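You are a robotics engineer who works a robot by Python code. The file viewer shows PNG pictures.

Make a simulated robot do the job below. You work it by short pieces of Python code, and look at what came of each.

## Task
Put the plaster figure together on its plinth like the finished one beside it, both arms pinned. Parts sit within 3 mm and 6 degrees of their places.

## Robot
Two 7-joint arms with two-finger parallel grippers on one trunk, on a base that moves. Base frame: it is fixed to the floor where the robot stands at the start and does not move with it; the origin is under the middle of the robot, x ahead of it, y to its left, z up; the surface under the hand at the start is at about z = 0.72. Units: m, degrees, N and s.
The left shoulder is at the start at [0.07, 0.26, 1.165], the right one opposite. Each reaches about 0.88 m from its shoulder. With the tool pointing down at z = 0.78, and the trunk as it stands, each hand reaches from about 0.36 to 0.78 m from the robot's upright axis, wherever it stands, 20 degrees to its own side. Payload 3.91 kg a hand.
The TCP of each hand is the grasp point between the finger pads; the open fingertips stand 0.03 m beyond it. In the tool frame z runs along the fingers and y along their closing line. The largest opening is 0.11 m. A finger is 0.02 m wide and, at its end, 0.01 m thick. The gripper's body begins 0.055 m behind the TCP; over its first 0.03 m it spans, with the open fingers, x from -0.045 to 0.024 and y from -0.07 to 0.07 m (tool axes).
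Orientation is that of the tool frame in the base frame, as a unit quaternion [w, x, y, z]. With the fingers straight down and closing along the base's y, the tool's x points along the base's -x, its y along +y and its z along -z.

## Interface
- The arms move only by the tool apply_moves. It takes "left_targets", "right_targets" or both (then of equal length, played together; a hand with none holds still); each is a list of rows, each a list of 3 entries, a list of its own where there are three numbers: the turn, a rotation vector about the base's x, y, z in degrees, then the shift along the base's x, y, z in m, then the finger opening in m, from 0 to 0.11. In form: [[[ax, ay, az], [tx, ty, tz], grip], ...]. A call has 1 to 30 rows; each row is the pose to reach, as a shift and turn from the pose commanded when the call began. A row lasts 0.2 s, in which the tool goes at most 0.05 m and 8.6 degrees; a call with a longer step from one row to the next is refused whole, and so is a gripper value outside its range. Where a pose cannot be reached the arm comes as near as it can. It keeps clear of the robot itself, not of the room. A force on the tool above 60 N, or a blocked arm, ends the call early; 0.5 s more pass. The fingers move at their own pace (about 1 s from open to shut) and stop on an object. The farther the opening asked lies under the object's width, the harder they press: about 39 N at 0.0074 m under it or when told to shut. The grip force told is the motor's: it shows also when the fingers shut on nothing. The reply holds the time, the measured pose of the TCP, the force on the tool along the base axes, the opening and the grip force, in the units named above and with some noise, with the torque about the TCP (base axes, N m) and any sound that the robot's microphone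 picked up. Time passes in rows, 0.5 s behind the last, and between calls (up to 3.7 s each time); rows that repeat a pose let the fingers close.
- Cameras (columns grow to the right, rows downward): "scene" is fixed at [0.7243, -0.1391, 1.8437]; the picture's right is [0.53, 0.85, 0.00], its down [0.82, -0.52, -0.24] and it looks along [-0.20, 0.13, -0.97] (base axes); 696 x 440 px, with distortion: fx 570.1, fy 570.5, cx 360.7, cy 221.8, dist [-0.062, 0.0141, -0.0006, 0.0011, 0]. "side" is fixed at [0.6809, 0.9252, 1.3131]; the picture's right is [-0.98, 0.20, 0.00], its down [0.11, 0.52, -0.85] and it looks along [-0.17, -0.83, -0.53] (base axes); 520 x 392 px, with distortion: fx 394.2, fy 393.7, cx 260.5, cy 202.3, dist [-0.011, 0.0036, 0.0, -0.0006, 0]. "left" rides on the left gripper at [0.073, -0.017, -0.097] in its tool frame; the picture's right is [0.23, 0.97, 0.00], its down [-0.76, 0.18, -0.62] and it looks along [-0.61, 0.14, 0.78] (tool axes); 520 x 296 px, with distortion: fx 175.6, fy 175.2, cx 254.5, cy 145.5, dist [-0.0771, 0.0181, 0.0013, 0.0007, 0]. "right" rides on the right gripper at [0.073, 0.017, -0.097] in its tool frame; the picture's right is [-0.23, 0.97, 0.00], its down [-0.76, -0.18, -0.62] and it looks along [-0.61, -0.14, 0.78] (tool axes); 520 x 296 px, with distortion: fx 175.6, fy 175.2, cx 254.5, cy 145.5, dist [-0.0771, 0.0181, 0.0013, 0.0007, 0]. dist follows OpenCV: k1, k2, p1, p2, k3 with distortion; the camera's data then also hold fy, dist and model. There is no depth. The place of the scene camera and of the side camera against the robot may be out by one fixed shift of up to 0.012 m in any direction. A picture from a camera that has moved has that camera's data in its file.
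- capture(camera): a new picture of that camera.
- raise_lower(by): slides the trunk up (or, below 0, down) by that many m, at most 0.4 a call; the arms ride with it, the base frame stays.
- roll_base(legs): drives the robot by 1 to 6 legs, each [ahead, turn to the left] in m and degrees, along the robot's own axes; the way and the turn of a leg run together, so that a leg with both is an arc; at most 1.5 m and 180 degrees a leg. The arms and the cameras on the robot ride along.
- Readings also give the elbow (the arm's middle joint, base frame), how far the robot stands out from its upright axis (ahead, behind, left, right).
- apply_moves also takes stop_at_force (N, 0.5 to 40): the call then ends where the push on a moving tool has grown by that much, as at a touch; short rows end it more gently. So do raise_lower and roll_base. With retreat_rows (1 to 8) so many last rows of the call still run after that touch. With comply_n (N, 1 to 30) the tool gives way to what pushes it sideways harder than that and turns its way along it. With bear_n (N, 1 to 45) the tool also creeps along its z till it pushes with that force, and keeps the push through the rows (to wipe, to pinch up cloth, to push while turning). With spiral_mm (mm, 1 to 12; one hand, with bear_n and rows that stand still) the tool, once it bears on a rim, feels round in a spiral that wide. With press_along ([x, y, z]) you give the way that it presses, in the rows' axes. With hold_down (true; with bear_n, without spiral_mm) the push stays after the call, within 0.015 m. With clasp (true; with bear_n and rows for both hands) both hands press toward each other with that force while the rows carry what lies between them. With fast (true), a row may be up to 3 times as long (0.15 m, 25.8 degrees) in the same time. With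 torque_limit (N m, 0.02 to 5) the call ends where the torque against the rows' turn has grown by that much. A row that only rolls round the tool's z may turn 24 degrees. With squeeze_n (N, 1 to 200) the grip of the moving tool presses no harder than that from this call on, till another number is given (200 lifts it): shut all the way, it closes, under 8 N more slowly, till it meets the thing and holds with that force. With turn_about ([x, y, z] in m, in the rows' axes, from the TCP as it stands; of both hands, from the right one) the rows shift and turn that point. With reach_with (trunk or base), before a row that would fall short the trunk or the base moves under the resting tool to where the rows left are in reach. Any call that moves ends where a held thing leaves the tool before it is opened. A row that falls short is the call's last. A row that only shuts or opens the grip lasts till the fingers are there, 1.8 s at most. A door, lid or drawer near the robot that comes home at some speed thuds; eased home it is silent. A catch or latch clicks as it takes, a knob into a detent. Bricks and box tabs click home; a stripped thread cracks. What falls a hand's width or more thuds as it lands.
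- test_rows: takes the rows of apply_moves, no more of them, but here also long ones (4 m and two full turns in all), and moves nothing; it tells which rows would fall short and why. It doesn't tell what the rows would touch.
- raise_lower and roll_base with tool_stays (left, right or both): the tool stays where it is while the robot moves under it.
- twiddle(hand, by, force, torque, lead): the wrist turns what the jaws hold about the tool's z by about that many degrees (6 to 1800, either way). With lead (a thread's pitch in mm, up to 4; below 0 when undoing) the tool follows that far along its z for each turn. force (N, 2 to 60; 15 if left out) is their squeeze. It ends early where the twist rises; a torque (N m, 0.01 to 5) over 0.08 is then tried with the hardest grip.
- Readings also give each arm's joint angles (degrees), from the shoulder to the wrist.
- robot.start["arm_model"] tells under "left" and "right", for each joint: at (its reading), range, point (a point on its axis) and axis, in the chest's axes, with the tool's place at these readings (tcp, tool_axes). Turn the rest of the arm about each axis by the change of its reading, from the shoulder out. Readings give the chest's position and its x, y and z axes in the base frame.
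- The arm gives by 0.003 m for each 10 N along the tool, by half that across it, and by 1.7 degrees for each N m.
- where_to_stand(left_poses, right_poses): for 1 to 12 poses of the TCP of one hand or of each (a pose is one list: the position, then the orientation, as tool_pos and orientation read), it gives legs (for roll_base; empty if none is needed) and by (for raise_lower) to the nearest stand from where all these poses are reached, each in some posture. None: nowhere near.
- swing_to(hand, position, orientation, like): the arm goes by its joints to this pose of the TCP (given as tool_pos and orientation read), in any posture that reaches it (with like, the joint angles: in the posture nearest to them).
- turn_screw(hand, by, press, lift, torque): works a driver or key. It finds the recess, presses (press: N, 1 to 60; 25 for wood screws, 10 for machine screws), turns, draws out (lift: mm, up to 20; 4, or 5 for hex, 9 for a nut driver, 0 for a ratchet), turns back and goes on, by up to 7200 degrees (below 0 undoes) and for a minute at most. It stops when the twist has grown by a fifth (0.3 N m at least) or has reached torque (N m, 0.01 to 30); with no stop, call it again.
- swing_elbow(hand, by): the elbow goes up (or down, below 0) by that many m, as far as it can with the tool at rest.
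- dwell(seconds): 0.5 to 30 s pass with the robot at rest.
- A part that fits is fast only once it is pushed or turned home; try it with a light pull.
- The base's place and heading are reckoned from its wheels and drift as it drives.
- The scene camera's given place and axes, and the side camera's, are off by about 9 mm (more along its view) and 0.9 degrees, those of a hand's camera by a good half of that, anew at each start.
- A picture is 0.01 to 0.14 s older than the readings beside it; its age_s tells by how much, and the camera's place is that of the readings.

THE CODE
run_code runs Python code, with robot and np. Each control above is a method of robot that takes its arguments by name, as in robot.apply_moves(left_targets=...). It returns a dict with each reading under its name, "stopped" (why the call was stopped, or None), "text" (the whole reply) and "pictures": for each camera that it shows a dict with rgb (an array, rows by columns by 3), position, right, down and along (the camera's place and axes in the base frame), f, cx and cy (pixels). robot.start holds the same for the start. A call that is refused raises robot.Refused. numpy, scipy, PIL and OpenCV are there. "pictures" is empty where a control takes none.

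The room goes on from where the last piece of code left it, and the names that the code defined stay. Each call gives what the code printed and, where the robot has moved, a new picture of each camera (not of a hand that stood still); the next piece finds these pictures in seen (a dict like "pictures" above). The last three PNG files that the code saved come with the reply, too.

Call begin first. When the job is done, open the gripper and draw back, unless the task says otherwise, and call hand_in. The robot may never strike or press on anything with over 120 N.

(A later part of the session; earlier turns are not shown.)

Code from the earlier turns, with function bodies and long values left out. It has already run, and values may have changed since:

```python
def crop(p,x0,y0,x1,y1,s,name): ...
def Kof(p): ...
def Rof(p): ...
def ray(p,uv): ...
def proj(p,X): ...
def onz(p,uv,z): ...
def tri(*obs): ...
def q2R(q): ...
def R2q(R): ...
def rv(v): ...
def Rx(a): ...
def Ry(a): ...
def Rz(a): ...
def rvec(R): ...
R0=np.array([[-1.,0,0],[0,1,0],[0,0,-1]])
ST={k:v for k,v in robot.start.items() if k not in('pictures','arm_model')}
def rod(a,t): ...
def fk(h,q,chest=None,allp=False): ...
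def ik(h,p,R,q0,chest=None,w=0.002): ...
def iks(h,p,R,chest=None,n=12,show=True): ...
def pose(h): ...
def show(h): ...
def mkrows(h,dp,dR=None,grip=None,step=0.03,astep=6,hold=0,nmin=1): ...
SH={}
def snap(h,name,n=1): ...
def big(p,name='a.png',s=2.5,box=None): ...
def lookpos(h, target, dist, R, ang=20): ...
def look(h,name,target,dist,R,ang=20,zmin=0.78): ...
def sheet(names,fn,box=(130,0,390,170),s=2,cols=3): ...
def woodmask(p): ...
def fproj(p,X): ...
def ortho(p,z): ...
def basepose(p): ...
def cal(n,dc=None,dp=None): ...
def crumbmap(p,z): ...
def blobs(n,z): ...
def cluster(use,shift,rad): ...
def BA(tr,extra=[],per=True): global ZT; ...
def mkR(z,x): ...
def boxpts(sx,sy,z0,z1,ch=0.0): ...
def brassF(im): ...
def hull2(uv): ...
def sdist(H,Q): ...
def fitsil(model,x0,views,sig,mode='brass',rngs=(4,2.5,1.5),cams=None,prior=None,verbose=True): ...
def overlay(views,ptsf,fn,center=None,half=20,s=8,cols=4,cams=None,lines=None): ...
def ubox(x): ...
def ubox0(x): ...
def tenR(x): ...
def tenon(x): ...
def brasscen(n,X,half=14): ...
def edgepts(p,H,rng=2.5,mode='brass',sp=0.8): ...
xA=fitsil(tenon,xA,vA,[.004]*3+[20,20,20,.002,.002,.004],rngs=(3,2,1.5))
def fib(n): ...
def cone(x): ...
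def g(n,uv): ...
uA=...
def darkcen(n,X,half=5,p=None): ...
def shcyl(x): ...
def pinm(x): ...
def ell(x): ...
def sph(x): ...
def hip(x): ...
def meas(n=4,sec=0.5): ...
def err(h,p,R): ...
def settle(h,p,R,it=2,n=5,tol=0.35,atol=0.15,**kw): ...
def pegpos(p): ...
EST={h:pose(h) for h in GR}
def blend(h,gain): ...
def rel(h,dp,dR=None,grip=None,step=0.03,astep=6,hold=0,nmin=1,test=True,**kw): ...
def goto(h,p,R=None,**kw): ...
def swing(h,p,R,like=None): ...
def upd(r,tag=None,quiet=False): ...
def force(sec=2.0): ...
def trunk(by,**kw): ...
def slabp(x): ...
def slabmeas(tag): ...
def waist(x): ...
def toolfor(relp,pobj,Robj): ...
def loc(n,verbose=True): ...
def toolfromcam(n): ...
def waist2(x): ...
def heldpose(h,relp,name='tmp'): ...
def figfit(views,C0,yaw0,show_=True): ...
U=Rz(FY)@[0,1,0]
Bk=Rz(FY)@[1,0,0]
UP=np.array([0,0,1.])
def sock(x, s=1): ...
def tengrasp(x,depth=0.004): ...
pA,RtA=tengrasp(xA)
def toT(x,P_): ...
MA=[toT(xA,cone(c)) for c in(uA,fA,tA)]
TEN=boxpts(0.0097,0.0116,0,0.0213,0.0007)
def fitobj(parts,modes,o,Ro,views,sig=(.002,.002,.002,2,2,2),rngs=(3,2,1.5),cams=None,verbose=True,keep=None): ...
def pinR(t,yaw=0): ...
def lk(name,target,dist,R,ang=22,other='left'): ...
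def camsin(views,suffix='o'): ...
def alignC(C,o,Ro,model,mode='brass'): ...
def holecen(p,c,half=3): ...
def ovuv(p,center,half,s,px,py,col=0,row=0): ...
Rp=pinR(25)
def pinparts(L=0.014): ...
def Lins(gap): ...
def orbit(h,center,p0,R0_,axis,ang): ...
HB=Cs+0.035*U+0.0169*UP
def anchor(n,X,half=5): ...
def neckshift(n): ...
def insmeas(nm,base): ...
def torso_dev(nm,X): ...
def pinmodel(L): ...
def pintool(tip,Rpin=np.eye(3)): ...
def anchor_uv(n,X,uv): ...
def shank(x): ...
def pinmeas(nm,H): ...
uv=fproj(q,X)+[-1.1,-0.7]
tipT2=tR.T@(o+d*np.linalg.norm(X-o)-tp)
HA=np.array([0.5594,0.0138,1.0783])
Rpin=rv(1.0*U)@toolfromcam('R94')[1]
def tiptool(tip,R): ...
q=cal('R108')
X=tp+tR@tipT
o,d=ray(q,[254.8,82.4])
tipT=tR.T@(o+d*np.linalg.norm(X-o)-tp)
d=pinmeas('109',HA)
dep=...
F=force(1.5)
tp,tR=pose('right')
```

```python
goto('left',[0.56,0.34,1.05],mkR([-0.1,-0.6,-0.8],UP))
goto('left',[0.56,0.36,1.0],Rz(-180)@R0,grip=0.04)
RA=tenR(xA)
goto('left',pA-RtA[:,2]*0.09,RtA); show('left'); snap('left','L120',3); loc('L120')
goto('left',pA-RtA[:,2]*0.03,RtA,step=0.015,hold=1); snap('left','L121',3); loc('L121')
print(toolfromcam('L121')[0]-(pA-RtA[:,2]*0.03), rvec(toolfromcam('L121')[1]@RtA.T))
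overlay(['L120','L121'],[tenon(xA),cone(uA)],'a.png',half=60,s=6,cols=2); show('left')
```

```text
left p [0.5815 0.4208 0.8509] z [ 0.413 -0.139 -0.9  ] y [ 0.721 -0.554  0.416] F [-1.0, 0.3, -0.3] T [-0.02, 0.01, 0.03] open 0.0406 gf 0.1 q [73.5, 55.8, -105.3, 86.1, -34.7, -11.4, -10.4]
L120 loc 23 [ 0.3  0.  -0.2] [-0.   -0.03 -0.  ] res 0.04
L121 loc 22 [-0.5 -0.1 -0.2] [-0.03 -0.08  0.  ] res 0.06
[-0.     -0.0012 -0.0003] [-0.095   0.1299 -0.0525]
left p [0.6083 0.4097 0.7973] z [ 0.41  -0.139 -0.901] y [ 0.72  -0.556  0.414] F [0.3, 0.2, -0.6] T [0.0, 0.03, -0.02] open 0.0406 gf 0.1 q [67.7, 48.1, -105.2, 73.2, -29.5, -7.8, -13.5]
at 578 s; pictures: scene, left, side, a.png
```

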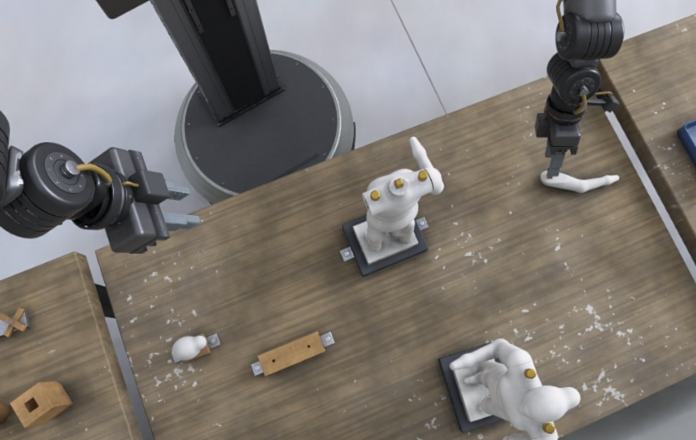

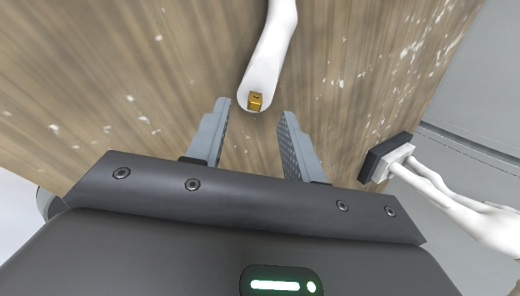

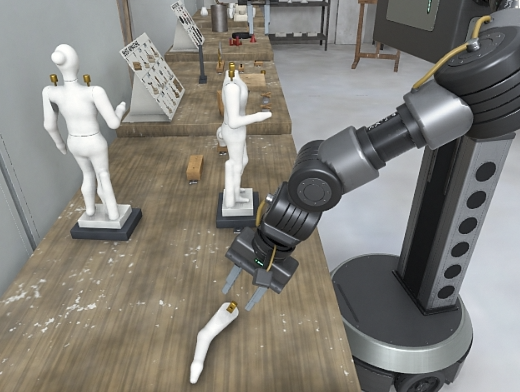

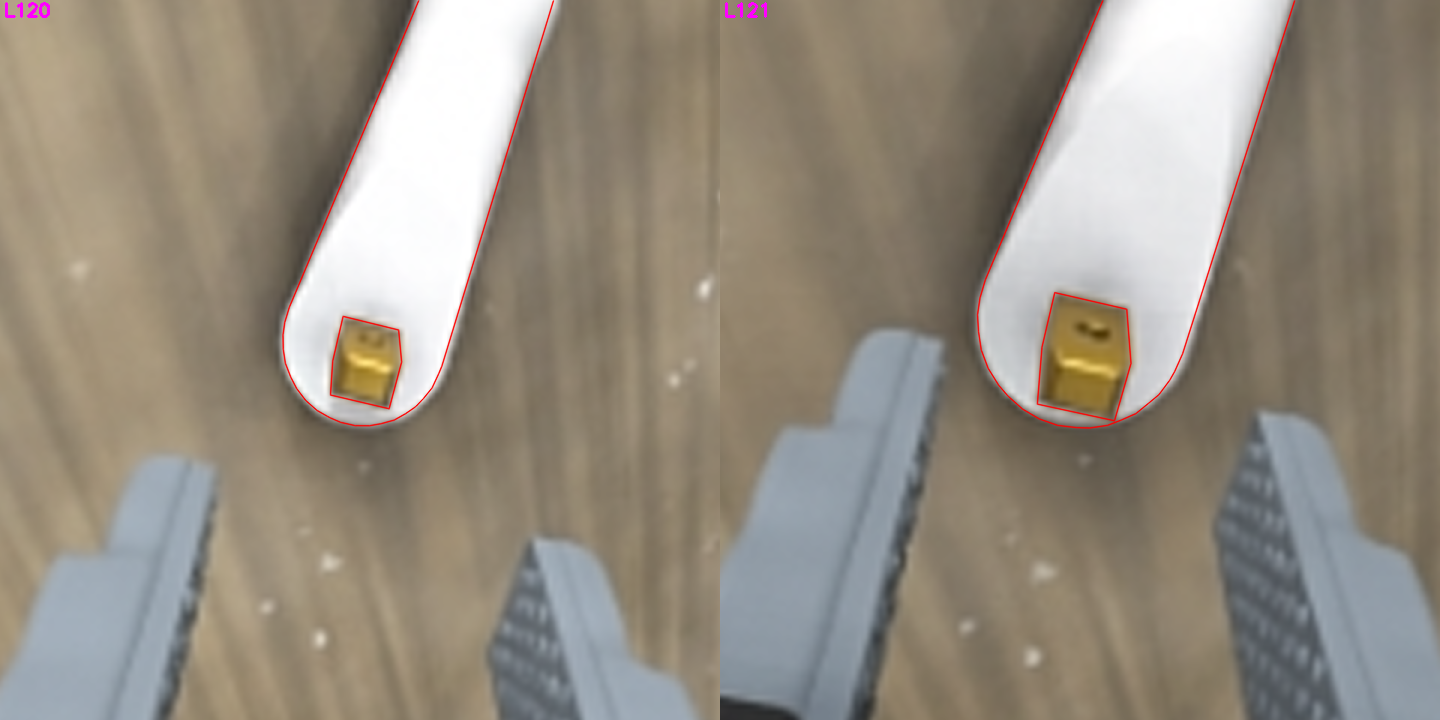

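```python
goto('left',pA+[0,0.0005,0],RtA,step=0.003,grip=0.026,stop_at_force=4); show('left'); snap('left','L122',2); loc('L122')
print(toolfromcam('L122')[0]-pA)
rel('left',[0,0,0],grip=0.0,hold=6,squeeze_n=30,test=False); show('left'); print(force(1)); snap('left','L123',2); loc('L123')
rel('left',[0,0,0.01],step=0.003); rel('left',[0,0,0.06],step=0.015,hold=1); show('left'); print(force(2)); snap('left','L124',2); loc('L124'); snap('side','D124',2); snap('scene','S124',2)
p,R=toolfromcam('L124'); relA=(np.array([0,0,0.034]),RtA.T@RA)
o=p+R@relA[0]; Ro=R@relA[1]
overlay(['L124','D124','S124'],[m@Ro.T+o for m in MA+[TEN]],'a.png',center=o+Ro@[0.05,0,-0.01],half=66,s=4,cols=3)
sheet(['L122','L123','L124'],'b.png')
```

```text
left p [0.6203 0.4076 0.7701] z [ 0.41  -0.139 -0.901] y [ 0.72  -0.556  0.414] F [0.0, 0.5, -0.2] T [0.05, 0.0, 0.01] open 0.0255 gf 0.2 q [64.9, 43.8, -105.2, 65.1, -27.3, -4.8, -15.1]
L122 loc 19 [ 0.5 -0.4 -0.3] [-0.02 -0.11  0.02] res 0.06
[ 0.0001  0.0001 -0.0004]
left p [0.62   0.408  0.7696] z [ 0.413 -0.14  -0.9  ] y [ 0.719 -0.556  0.416] F [0.5, -0.8, 1.2] T [-0.04, -0.05, -0.02] open 0.0117 gf 24.2 q [64.8, 43.8, -105.2, 65.0, -27.1, -4.7, -15.2]
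{'left': array([ 0.81, -0.37,  0.32]), 'right': array([-0.08, -0.04, -0.09])}
L123 loc 17 [ 0.6 -0.4 -0.3] [-0.02 -0.09 -0.01] res 0.05
left p [0.6201 0.4079 0.8401] z [ 0.411 -0.137 -0.901] y [ 0.719 -0.559  0.413] F [1.1, -0.3, -1.1] T [-0.02, 0.04, 0.02] open 0.0117 gf 24.3 q [73.4, 49.4, -105.4, 76.8, -34.7, -8.1, -11.0]
{'left': array([-0.05, -0.07, -1.03]), 'right': array([ 0.01, -0.15, -0.08])}
L124 loc 23 [-0.1  0.  -0. ] [-0.01 -0.06  0.04] res 0.06
at 588 s; pictures: scene, left, side, a.png, b.png
```

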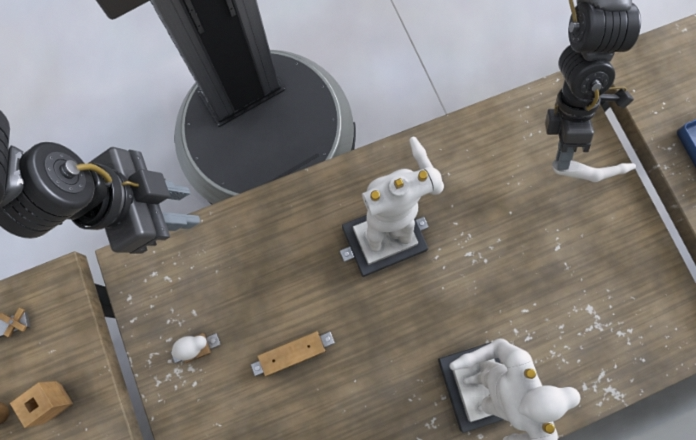

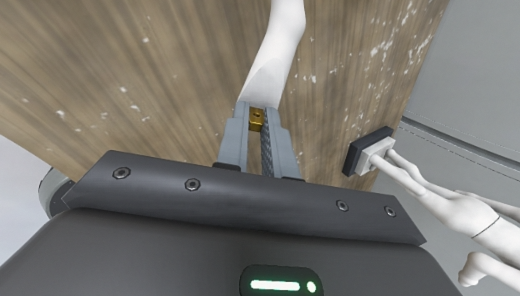

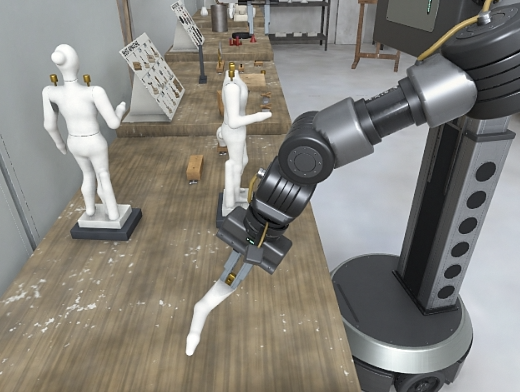

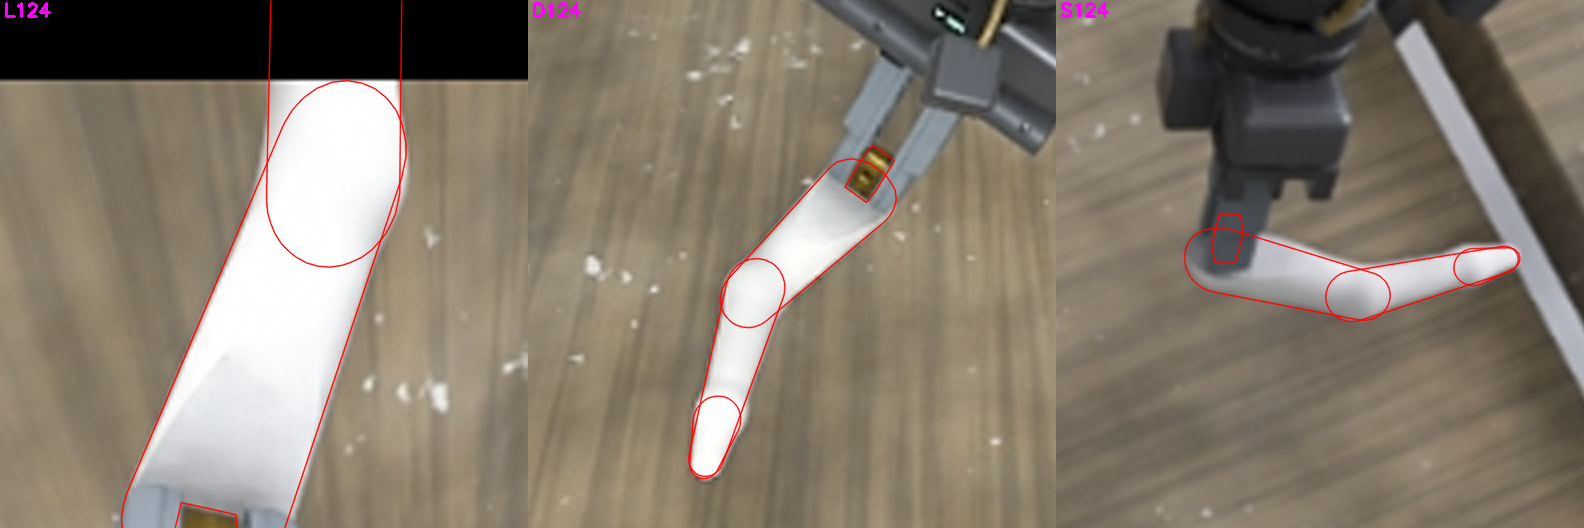

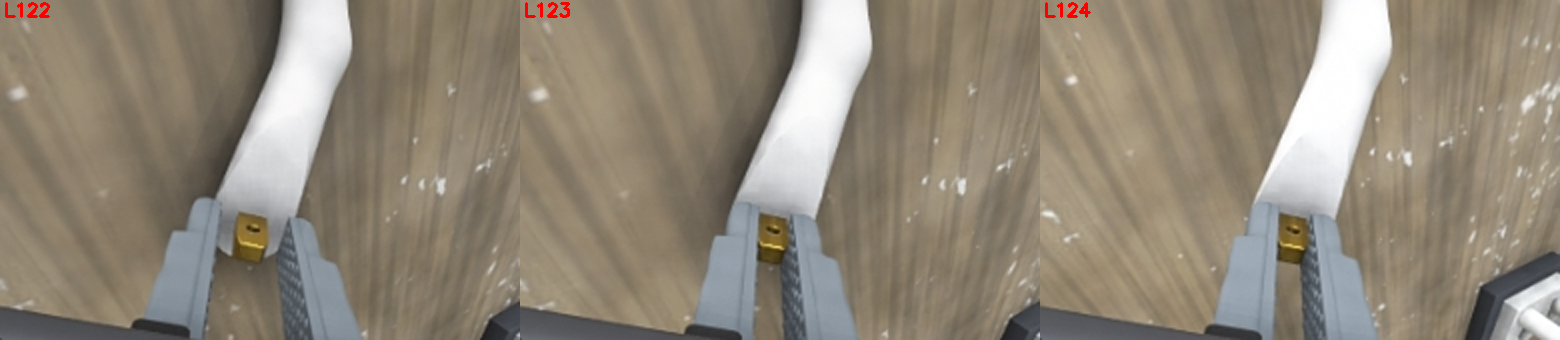

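```python
RAt=np.c_[-UP,-Bk,U]; print(np.linalg.det(RAt))
goto('right',[0.46,-0.28,1.08],Rz(120)@R0,grip=0.044)
trunk(1.385-ST['chest position'][2])
goto('right',[0.46,-0.30,1.15],Rz(190)@R0)
goto('right',[0.44,-0.28,1.16],mkR([0.1,0.6,-0.8],UP))
HO=np.array([0.385,0.0,1.19])
axA=np.array([0.0694,-0.0090]); roll=np.degrees(np.arctan2(axA[1],axA[0])); print(roll)
RhA=RAt@Rz(roll)@np.diag([-1.,-1,1])
phA=HO+RAt@[0.029,-0.0036,-0.030]
goto('right',phA-0.17*U,RhA); show('right')
goto('left',[0.54,0.36,1.10],step=0.025)
pl_,Rl_=toolfor(relA,HO,RAt)
goto('left',[0.43,0.28,1.19],Rl_,step=0.02,astep=4.5); show('left')
goto('left',pl_,Rl_,step=0.02,hold=1); show('left')
goto('right',phA-0.06*U,RhA,step=0.02,hold=2); show('right')
snap('left','L125',2); snap('right','R125',2); snap('scene','S125',2)
p,R=toolfromcam('L125'); o=p+R@relA[0]; Ro=R@relA[1]
o2,Ro2=fitobj(MA,['white']*3,o,Ro,['R125'],sig=(.002,.0001,.002,.1,.5,.1))
overlay(['L125','R125','S125'],[m@Ro.T+o for m in MA+[TEN]],'a.png',center=o+Ro@[0.03,0,0],half=70,s=4,cols=3)
```

```text
0.9999999999999998
-7.389050330160906
right p [ 0.3536 -0.198   1.1611] z [0.166 0.986 0.005] y [ 0.977 -0.165  0.132] F [0.2, -0.7, -0.9] T [0.02, 0.02, 0.01] open 0.0444 gf 0.0 q [68.6, 72.0, -119.8, 127.3, 18.7, 29.4, -136.7]
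left p [0.4294 0.2808 1.1901] z [-0.161 -0.987 -0.002] y [ 0.987 -0.161 -0.002] F [-0.1, -0.1, -1.6] T [0.07, 0.02, 0.0] open 0.0117 gf 24.2 q [56.5, 69.1, -77.8, 101.1, -19.5, 65.8, 51.1]
left p [0.3904 0.0326 1.1915] z [-0.161 -0.987 -0.005] y [ 0.987 -0.161 -0.003] F [0.0, -0.8, -1.8] T [0.05, -0.01, -0.02] open 0.0117 gf 23.8 q [54.0, 45.1, -78.6, 119.3, -13.6, 24.0, 58.2]
right p [ 0.3738 -0.0902  1.1628] z [ 0.163  0.987 -0.003] y [ 0.979 -0.161  0.125] F [0.6, -0.1, 0.3] T [0.0, 0.0, 0.01] open 0.0444 gf 0.1 q [66.5, 54.8, -116.4, 129.1, 21.7, 10.7, -136.4]
dpos [ 0.17 -0.02  0.04] drot [-0.01 -0.3  -0.  ] res 0.33 {('R125', 0): 136, ('R125', 1): 13, ('R125', 2): 7}
at 612 s; pictures: scene, right, left, side, a.png
```

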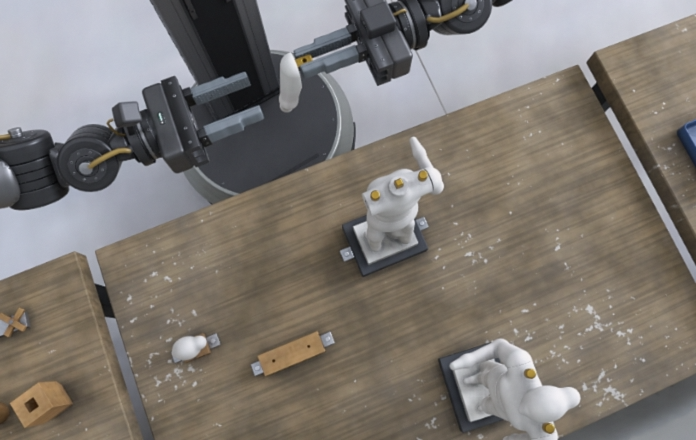

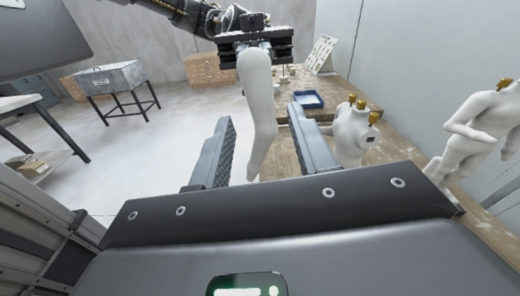

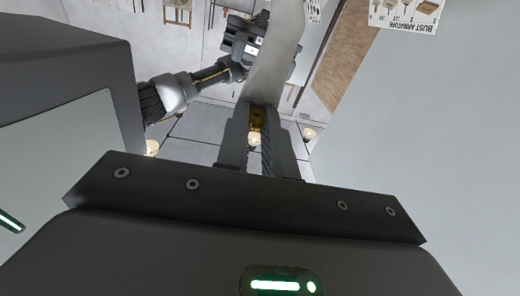

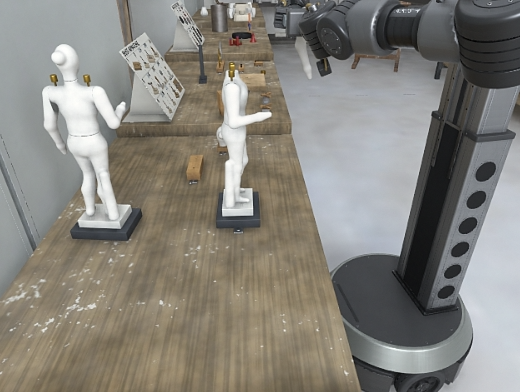

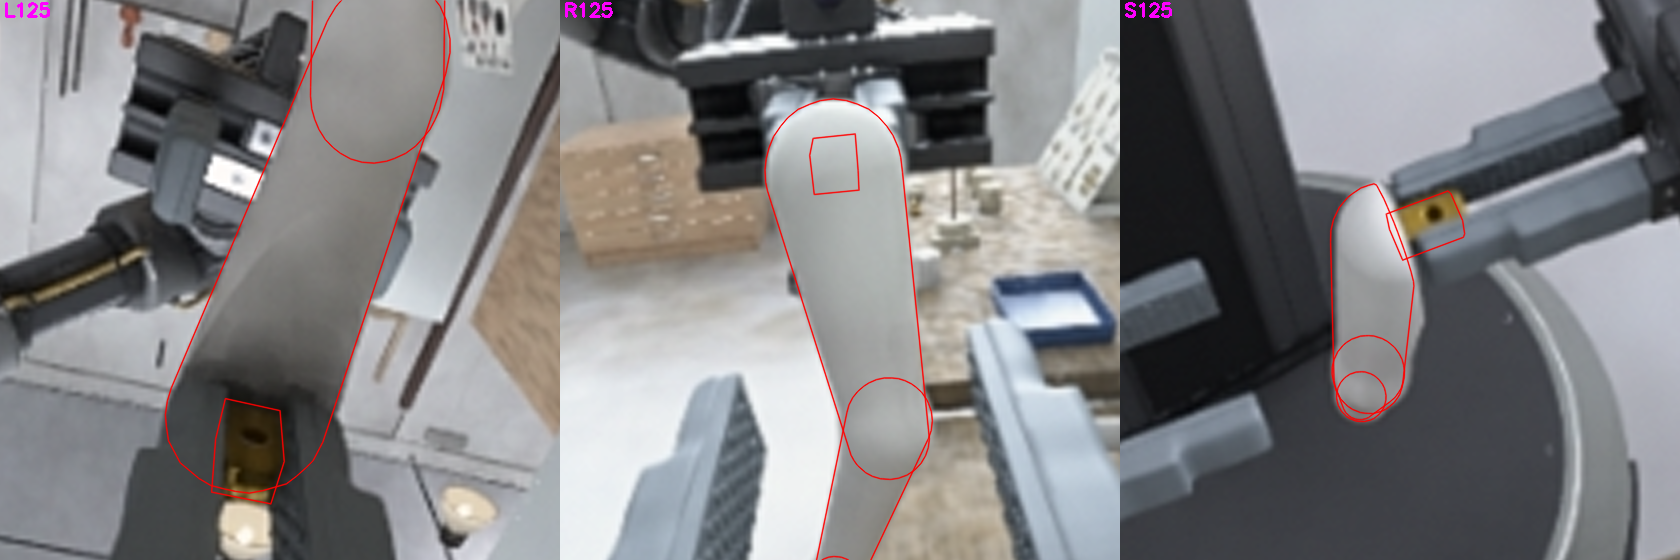

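```python
goto('right',phA+0.0005*U+[0.0003,0,0.0005],RhA,step=0.004,stop_at_force=3); show('left'); show('right')
snap('left','L126',2); snap('right','R126',2); snap('scene','S126',2)
rel('right',[0,0,0],grip=0.036,hold=2,test=False); print(force(1))
rel('right',[0,0,0],grip=0.0,hold=6,squeeze_n=10,test=False); show('right'); print(force(1.5))
rel('right',[0,0,0],grip=0.0,hold=4,squeeze_n=30,test=False); show('left'); show('right'); print(force(1.5))
snap('left','L127',2); snap('right','R127',2); snap('scene','S127',2)
sheet(['L126','R126','L127','R127'],'a.png',box=(150,0,370,180),s=3,cols=2); big('S127','b.png',5,(210,20,380,140))
```

```text
left p [0.3907 0.0329 1.1921] z [-0.157 -0.988 -0.002] y [ 0.988 -0.157 -0.002] F [-0.7, 0.3, -1.4] T [0.08, -0.04, -0.03] open 0.0117 gf 24.4 q [54.0, 45.1, -78.6, 119.2, -13.6, 24.1, 58.1]
right p [ 0.3841 -0.03    1.1617] z [ 0.163  0.987 -0.003] y [ 0.979 -0.161  0.125] F [-0.1, -1.0, 1.1] T [-0.02, -0.02, 0.0] open 0.0444 gf 0.1 q [65.7, 44.7, -114.4, 126.8, 23.1, 2.7, -135.5]
{'left': array([-0.18,  0.09, -0.9 ]), 'right': array([-0.01, -0.16,  0.19])}
right p [ 0.3849 -0.0287  1.1629] z [ 0.158  0.987 -0.002] y [ 0.98  -0.156  0.124] F [-2.3, 0.4, 1.3] T [0.0, -0.02, 0.01] open 0.0306 gf 10.3 q [65.7, 44.6, -114.3, 126.8, 23.0, 2.7, -135.4]
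{'left': array([ 1.9 , -0.47, -1.23]), 'right': array([-2.11,  0.04,  0.25])}
left p [0.3909 0.0327 1.192 ] z [-0.157 -0.988 -0.004] y [ 0.988 -0.157 -0.   ] F [1.1, -0.4, -1.9] T [0.04, -0.05, 0.07] open 0.0117 gf 24.2 q [54.0, 45.1, -78.6, 119.2, -13.5, 23.9, 58.0]
right p [ 0.3848 -0.0287  1.1628] z [ 0.159  0.987 -0.001] y [ 0.98  -0.158  0.123] F [-1.4, -0.2, -0.2] T [0.01, -0.01, 0.01] open 0.0299 gf 25.1 q [65.6, 44.6, -114.3, 126.8, 23.0, 2.8, -135.4]
{'left': array([ 1.93, -0.13, -1.37]), 'right': array([-1.68,  0.23,  0.51])}
at 625 s; pictures: scene, right, left, side, a.png, b.png
```

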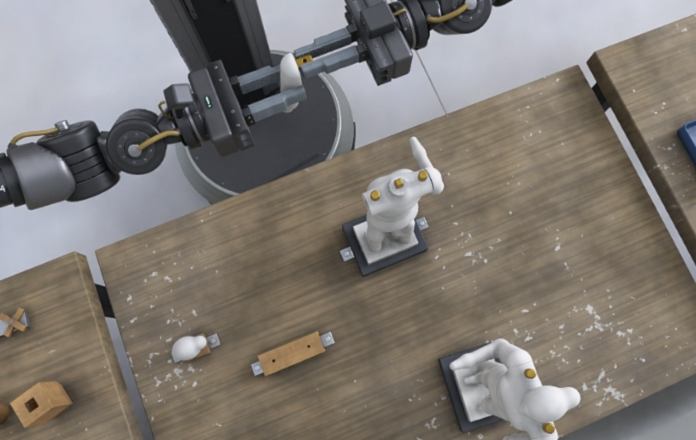

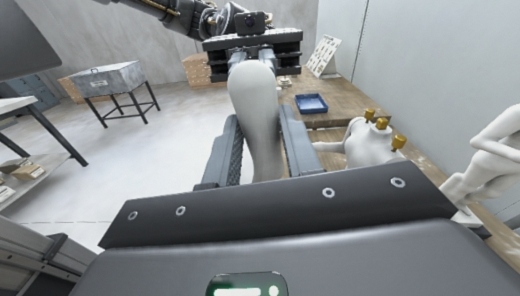

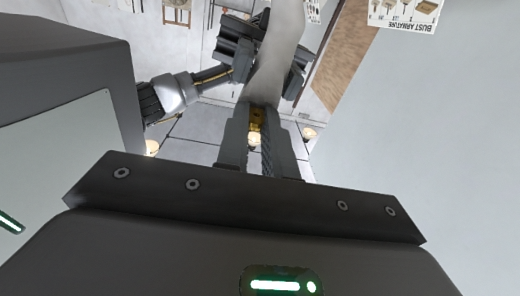

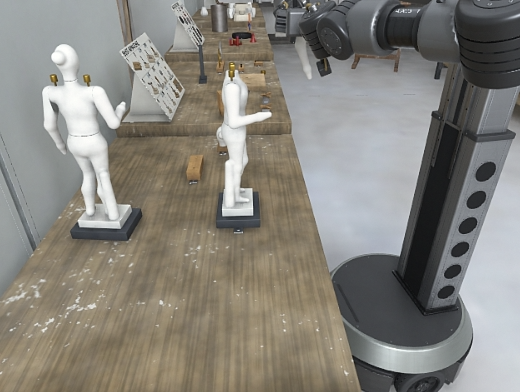

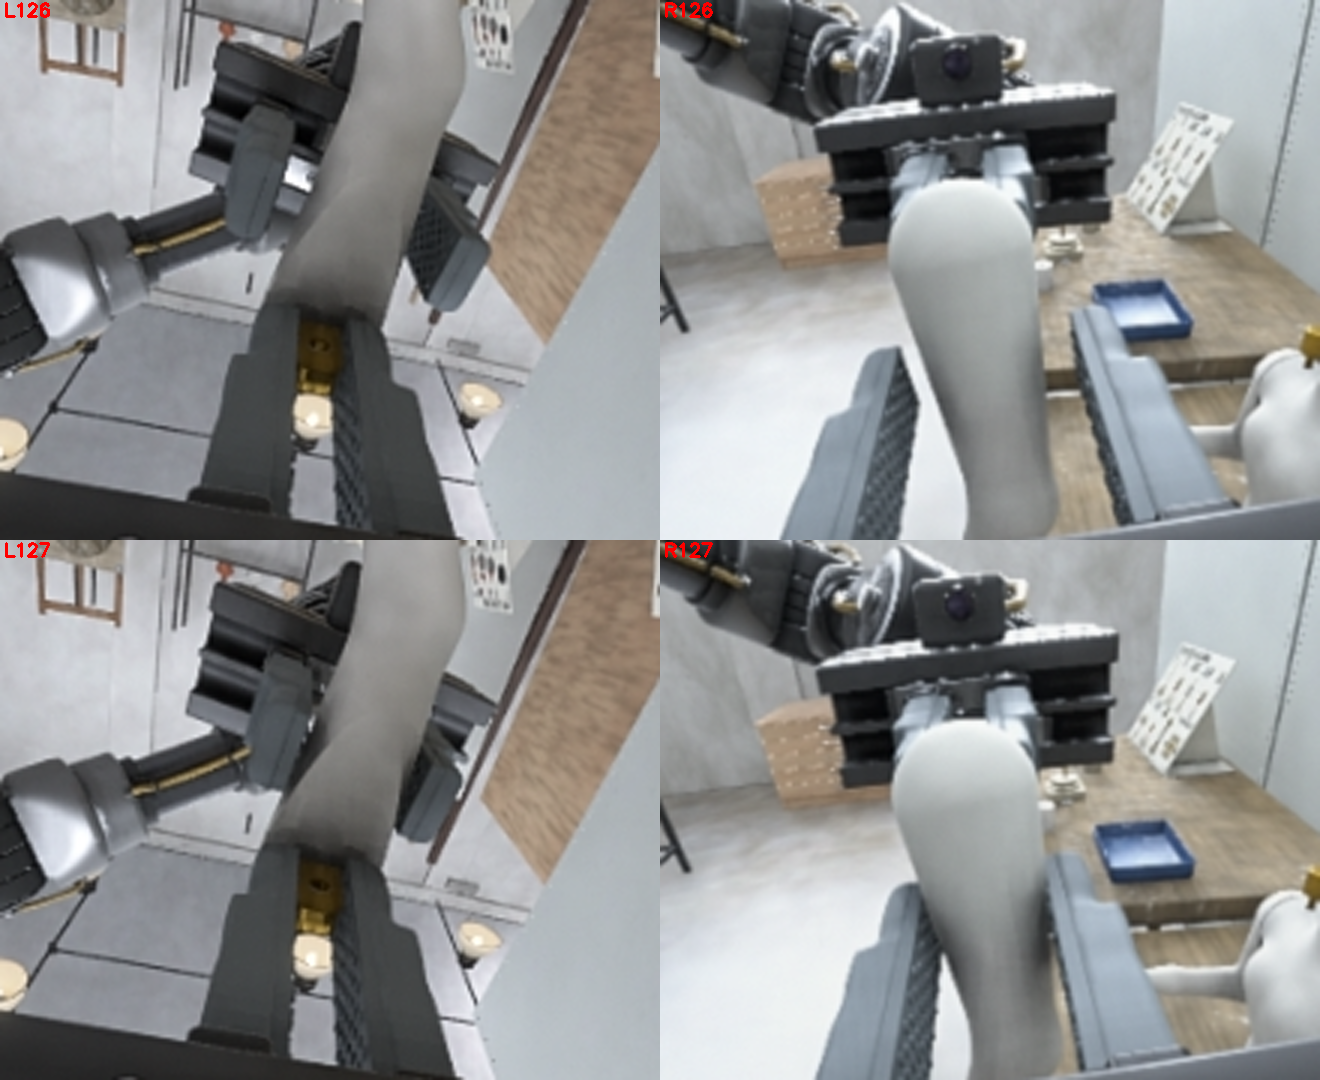

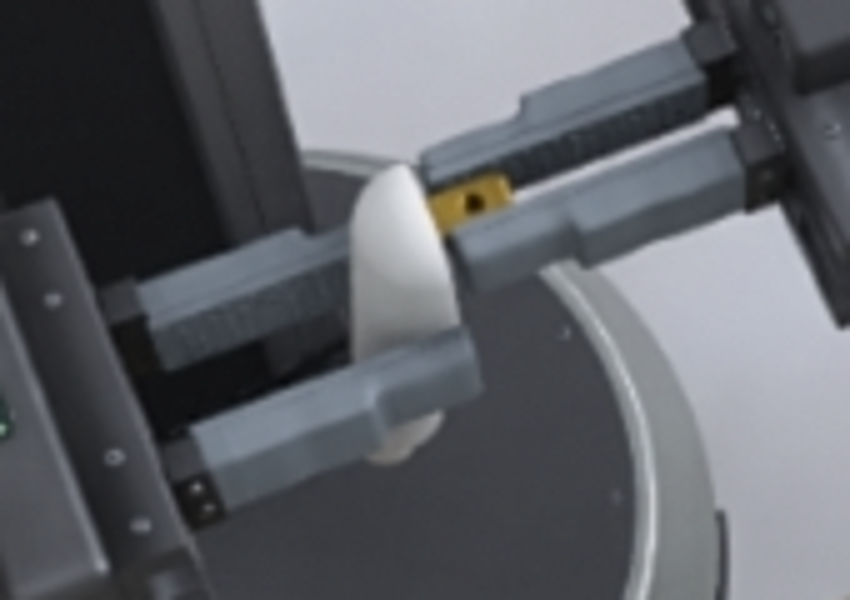

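```python
pR_,RR_=toolfromcam('R127'); pL_,RL_=toolfromcam('L127')
relAR0=(RR_.T@(pL_+RL_@relA[0]-pR_),RR_.T@RL_@relA[1]); print(relAR0, rvec(relAR0[1]@(RhA.T@RAt).T))
rel('left',[0,0,0],grip=0.017,hold=3,test=False); print(force(1.5))
rel('left',[0,0,0],grip=0.05,hold=3,test=False)
rel('left',0.03*U,step=0.01,hold=1); snap('right','R128',2)
rel('left',0.08*U,step=0.02)
rel('right',[0,0,-0.13],step=0.02)
pR_,RR_=EST['right']; T0=pR_+RR_@relAR0[0]+0.01*U; print(T0)
views=[]
lk('L129',T0,0.19,mkR(-0.8*U-0.6*UP,U),other='right')
lk('L130',T0,0.19,mkR(-0.4*U-0.9*UP,U),other='right')
lk('L131',T0,0.19,Rz(-100)@R0,other='right')
lk('L132',T0,0.19,Rz(-140)@R0,ang=32,other='right')
sheet(views+['R127','R128'],'a.png')
```

```text
(array([0.03  , 0.0004, 0.0295]), array([[-0.992 ,  0.1263,  0.005 ],
       [-0.1263, -0.992 , -0.0026],
       [ 0.0046, -0.0032,  1.    ]])) [ 0.1484  0.2843 -0.1325]
{'left': array([-0.35, -0.09, -0.22]), 'right': array([-0.07, -0.05,  0.06])}
[0.3872 0.0101 1.0611]
left p [0.3978 0.0701 1.1116] z [-0.131 -0.79  -0.599] y [ 0.986 -0.166  0.003] F [-0.2, -0.3, -0.3] T [0.0, 0.0, 0.0] open 0.0495 gf 0.2 q [69.4, 44.1, -86.8, 121.4, -40.1, 6.0, 61.4]
left p [0.3921 0.038  1.1344] z [-0.065 -0.407 -0.911] y [ 0.987 -0.161  0.002] F [0.2, -0.1, -0.2] T [0.01, 0.02, -0.01] open 0.0495 gf 0.2 q [89.0, 23.4, -92.1, 124.8, -64.1, -3.0, 91.1]
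left p [0.3874 0.0076 1.139 ] z [-0.004  0.002 -1.   ] y [ 0.985 -0.173 -0.004] F [-0.2, -0.5, -1.1] T [-0.03, 0.02, -0.04] open 0.0495 gf 0.1 q [104.6, -0.8, -105.1, 115.8, -70.0, 6.8, 105.8]
left p [0.4024 0.0319 1.1243] z [ 0.002  0.001 -1.   ] y [ 0.643 -0.766  0.001] F [0.2, -1.0, -0.1] T [0.0, 0.01, -0.01] open 0.0495 gf 0.0 q [105.2, 2.2, -109.9, 116.0, -66.2, 5.5, 62.3]
at 641 s; pictures: scene, right, left, side, a.png
```

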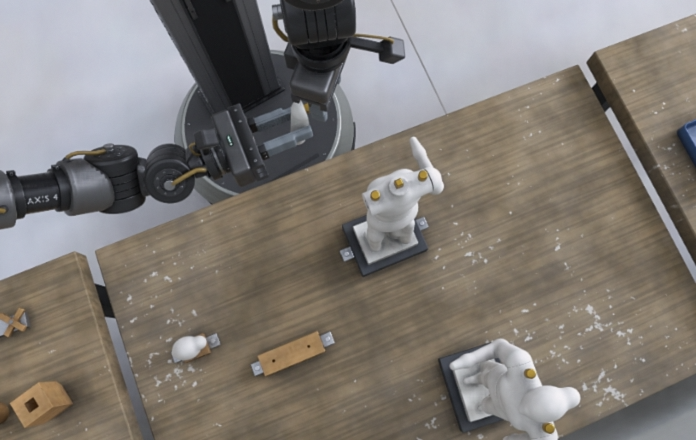

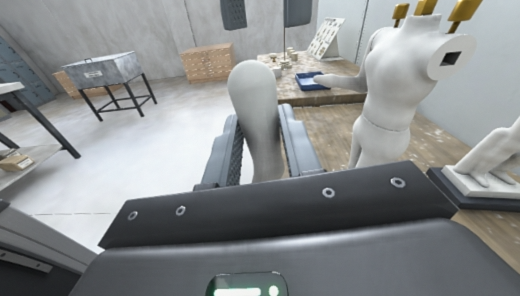

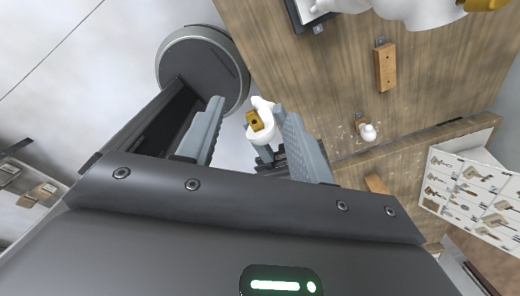

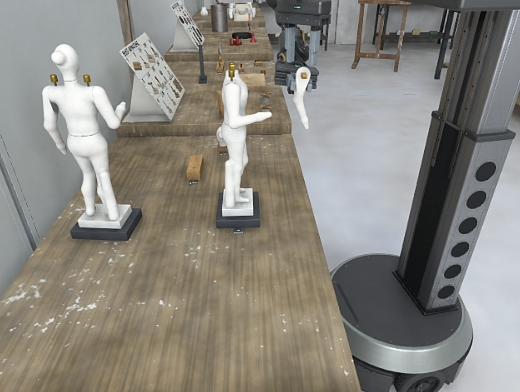

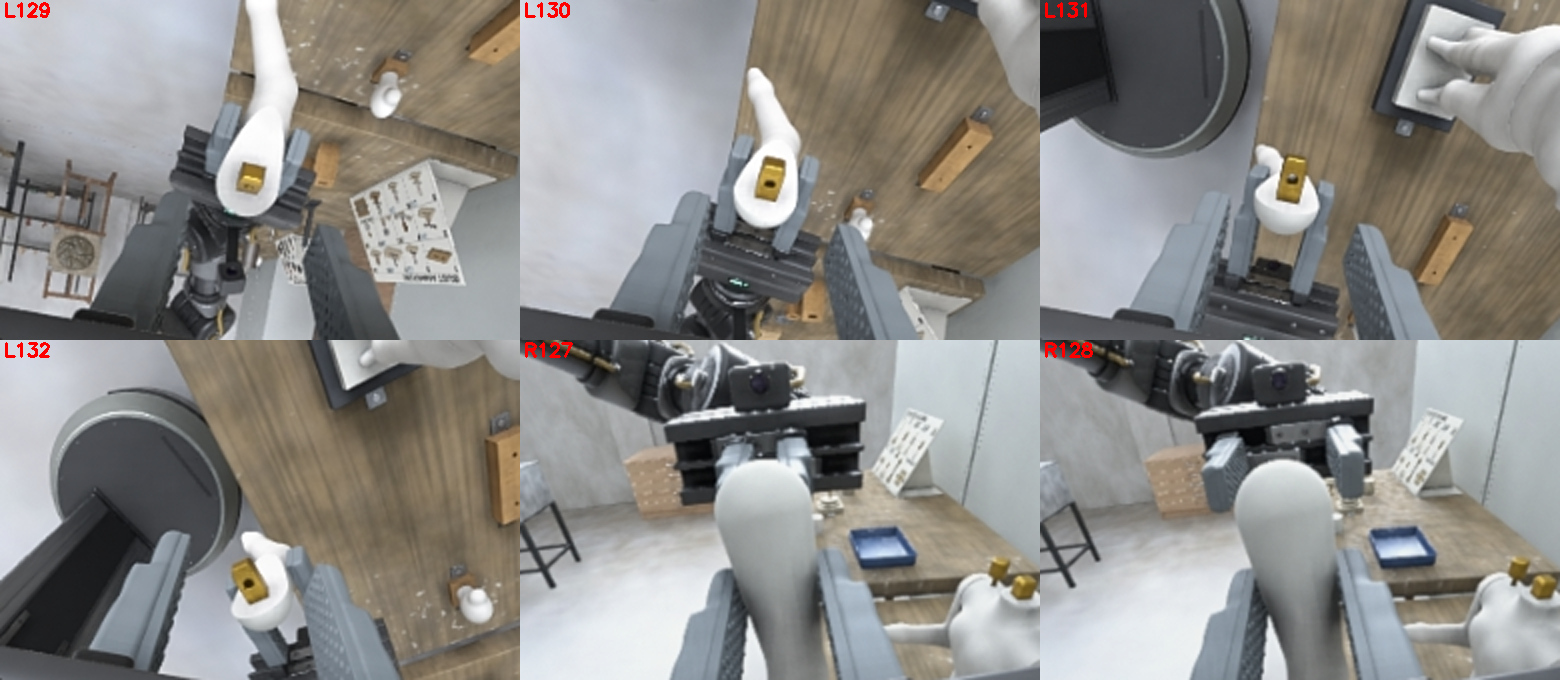

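```python
C=camsin(views)
sh=alignC(C,relAR0[0],relAR0[1],TEN); print({n:np.round(v*1000,1) for n,v in sh.items()})
o,Ro=fitobj([TEN],['brass'],relAR0[0],relAR0[1],views,cams=C,sig=(.001,.001,.001,.1,.1,.1),rngs=(2.5,1.5))
C2={n:dict(C[n],position=C[n]['position']-sh[n]) for n in C}
o3,Ro3=fitobj([TEN],['brass'],relAR0[0],relAR0[1],views,cams=C2,sig=(.002,.002,.002,3,3,3),rngs=(2,1.5))
o4,Ro4=fitobj(MA+[TEN],['white']*3+['brass'],relAR0[0],relAR0[1],views,cams=C2,sig=(.002,.002,.002,3,3,3),rngs=(2,1.5))
overlay(views,[TEN@Ro3.T+o3],'a.png',cams=C2,half=20,s=8,cols=4)
overlay(views,[m@Ro4.T+o4 for m in MA],'b.png',cams=C2,half=60,s=3,center=o3+Ro3@[0.03,0,-0.01],cols=4)
for n in('R111','R112','R113'): loc(n)
vP=['R111','R112','R113','S113','R128','R132o' if 'R132o' in SH else 'L132o']
xPA=fitsil(pinm,np.r_[HA[:2],1.101,0.006,0.014],vP,[.002,.002,.002,.0003,.0005],rngs=(3,2,1.5))
xPB=fitsil(pinm,np.r_[HB[:2],1.101,0.006,0.014],['L97','L98','L99','L100','R100','R101','R102','S113','D113'],[.002,.002,.002,.0003,.0005],rngs=(3,2,1.5))
overlay(vP,[pinm(xPA)],'c.png',half=20,s=6,cols=6)
```

```text
{'L129': array([ 2.2,  0.2, -0.7]), 'L130': array([ 0.4, -0. , -0.4]), 'L131': array([ 0.2,  0.1, -0.5]), 'L132': array([ 0.1, -1.2,  0.6])}
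dpos [3.08 0.05 2.16] drot [-0.01  0.01  0.01] res 0.19 {('L129', 0): 42, ('L130', 0): 75, ('L131', 0): 63, ('L132', 0): 68}
dpos [ 0.22 -0.18  0.08] drot [-0.94 -0.75  2.24] res 0.18 {('L129', 0): 40, ('L130', 0): 74, ('L131', 0): 74, ('L132', 0): 66}
dpos [0.1  0.09 0.42] drot [0.27 0.02 0.35] res 0.24 {('L129', 0): 175, ('L129', 1): 107, ('L129', 2): 3, ('L129', 3): 44, ('L130', 0): 139, ('L130', 1): 89, ('L130', 2): 31, ('L130', 3): 75, ('L131', 0): 84, ('L131', 1): 29, ('L131', 2): 19, ('L131', 3): 72, ('L132', 0): 55, ('L132', 1): 32, ('L132', 2): 16, ('L132', 3): 71}
R111 loc 4 [-0.1  0.3 -0. ] [0.04 0.02 0.06] res 0.06
R112 loc 5 [-0.4  0.2 -0. ] [0.02 0.07 0.05] res 0.08
R113 few crumbs
fit [0.5591 0.0108 1.1007 0.0062 0.012 ] rms 0.24 {'R111': 53, 'R112': 51, 'R113': 23, 'S113': 16, 'R128': 53, 'L132o': 46}
fit [0.5689 0.0832 1.1008 0.0064 0.0133] rms 0.36 {'L97': 36, 'L98': 75, 'L99': 62, 'L100': 27, 'R100': 50, 'R101': 24, 'R102': 23, 'S113': 13, 'D113': 24}
at 641 s; pictures: a.png, b.png, c.png
```

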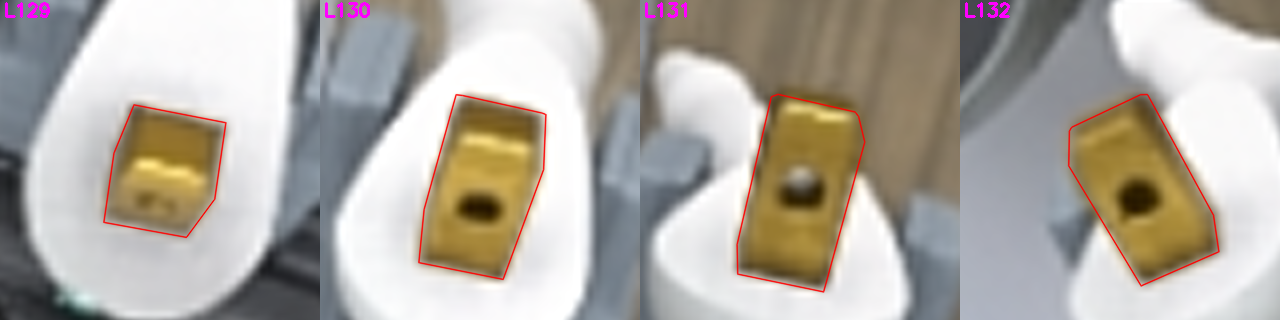

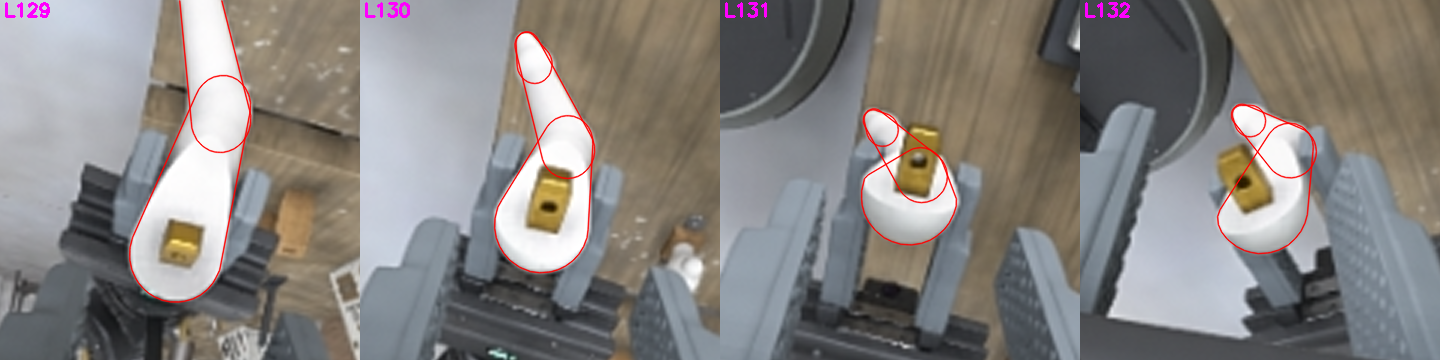

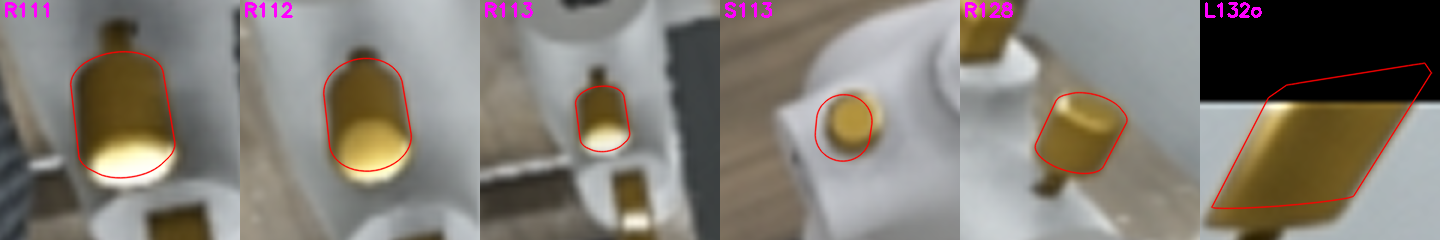

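```python
relAR=(relAR0[0]+[0.0004,-0.0002,0.0002],rv([0.1,0,0.3])@relAR0[1])
goto('left',[0.42,0.10,1.22],Rz(-100)@R0)
CsA=HA+0.035*U-0.0169*UP; SA=CsA-0.047*U
def Rins(gap): return toolfor(relAR,SA-(0.0213+gap)*U,RAt)
p,R=Rins(0.10)
goto('right',[0.37,-0.18,1.04],R); goto('right',p,R,step=0.02); show('right')
RpL=mkR(-np.sin(np.radians(22))*U-np.cos(np.radians(22))*UP,U)
PHA=np.array([0.5591,0.0120,1.094])
goto('left',PHA-RpL[:,2]*0.12,RpL,grip=0.032,step=0.02,hold=1); show('left'); snap('left','L133',3); loc('L133')
goto('left',PHA-RpL[:,2]*0.06,RpL,step=0.01,hold=2); show('left'); snap('left','L134',3); snap('right','R134',3); loc('L134')
overlay(['L133','L134','R134'],[m+PHA for m in pinparts(0.009)],'a.png',half=24,s=10,cols=3)
```

```text
right p [ 0.537  -0.1478  1.0316] z [ 0.168  0.986 -0.003] y [ 0.977 -0.166  0.13 ] F [-0.2, 0.3, 0.6] T [0.0, 0.04, 0.0] open 0.0299 gf 25.6 q [56.5, 41.6, -107.1, 78.3, 27.3, 43.8, -121.0]
left p [0.5662 0.0559 1.2068] z [-0.061 -0.368 -0.928] y [ 0.986 -0.166  0.001] F [-0.7, -0.2, 0.3] T [0.01, -0.02, 0.03] open 0.0318 gf 0.2 q [105.9, 17.0, -106.7, 86.7, -58.1, 25.8, 66.9]
L133 few crumbs
left p [0.5616 0.0343 1.149 ] z [-0.061 -0.368 -0.928] y [ 0.986 -0.166  0.001] F [-0.1, 0.7, -0.1] T [-0.02, 0.01, -0.05] open 0.0318 gf 0.1 q [100.2, 14.1, -108.6, 85.5, -54.3, 20.6, 67.3]
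L134 loc 4 [0.2 0.1 0.1] [ 0.   -0.06  0.02] res 0.04
at 651 s; pictures: scene, right, left, side, a.png
```

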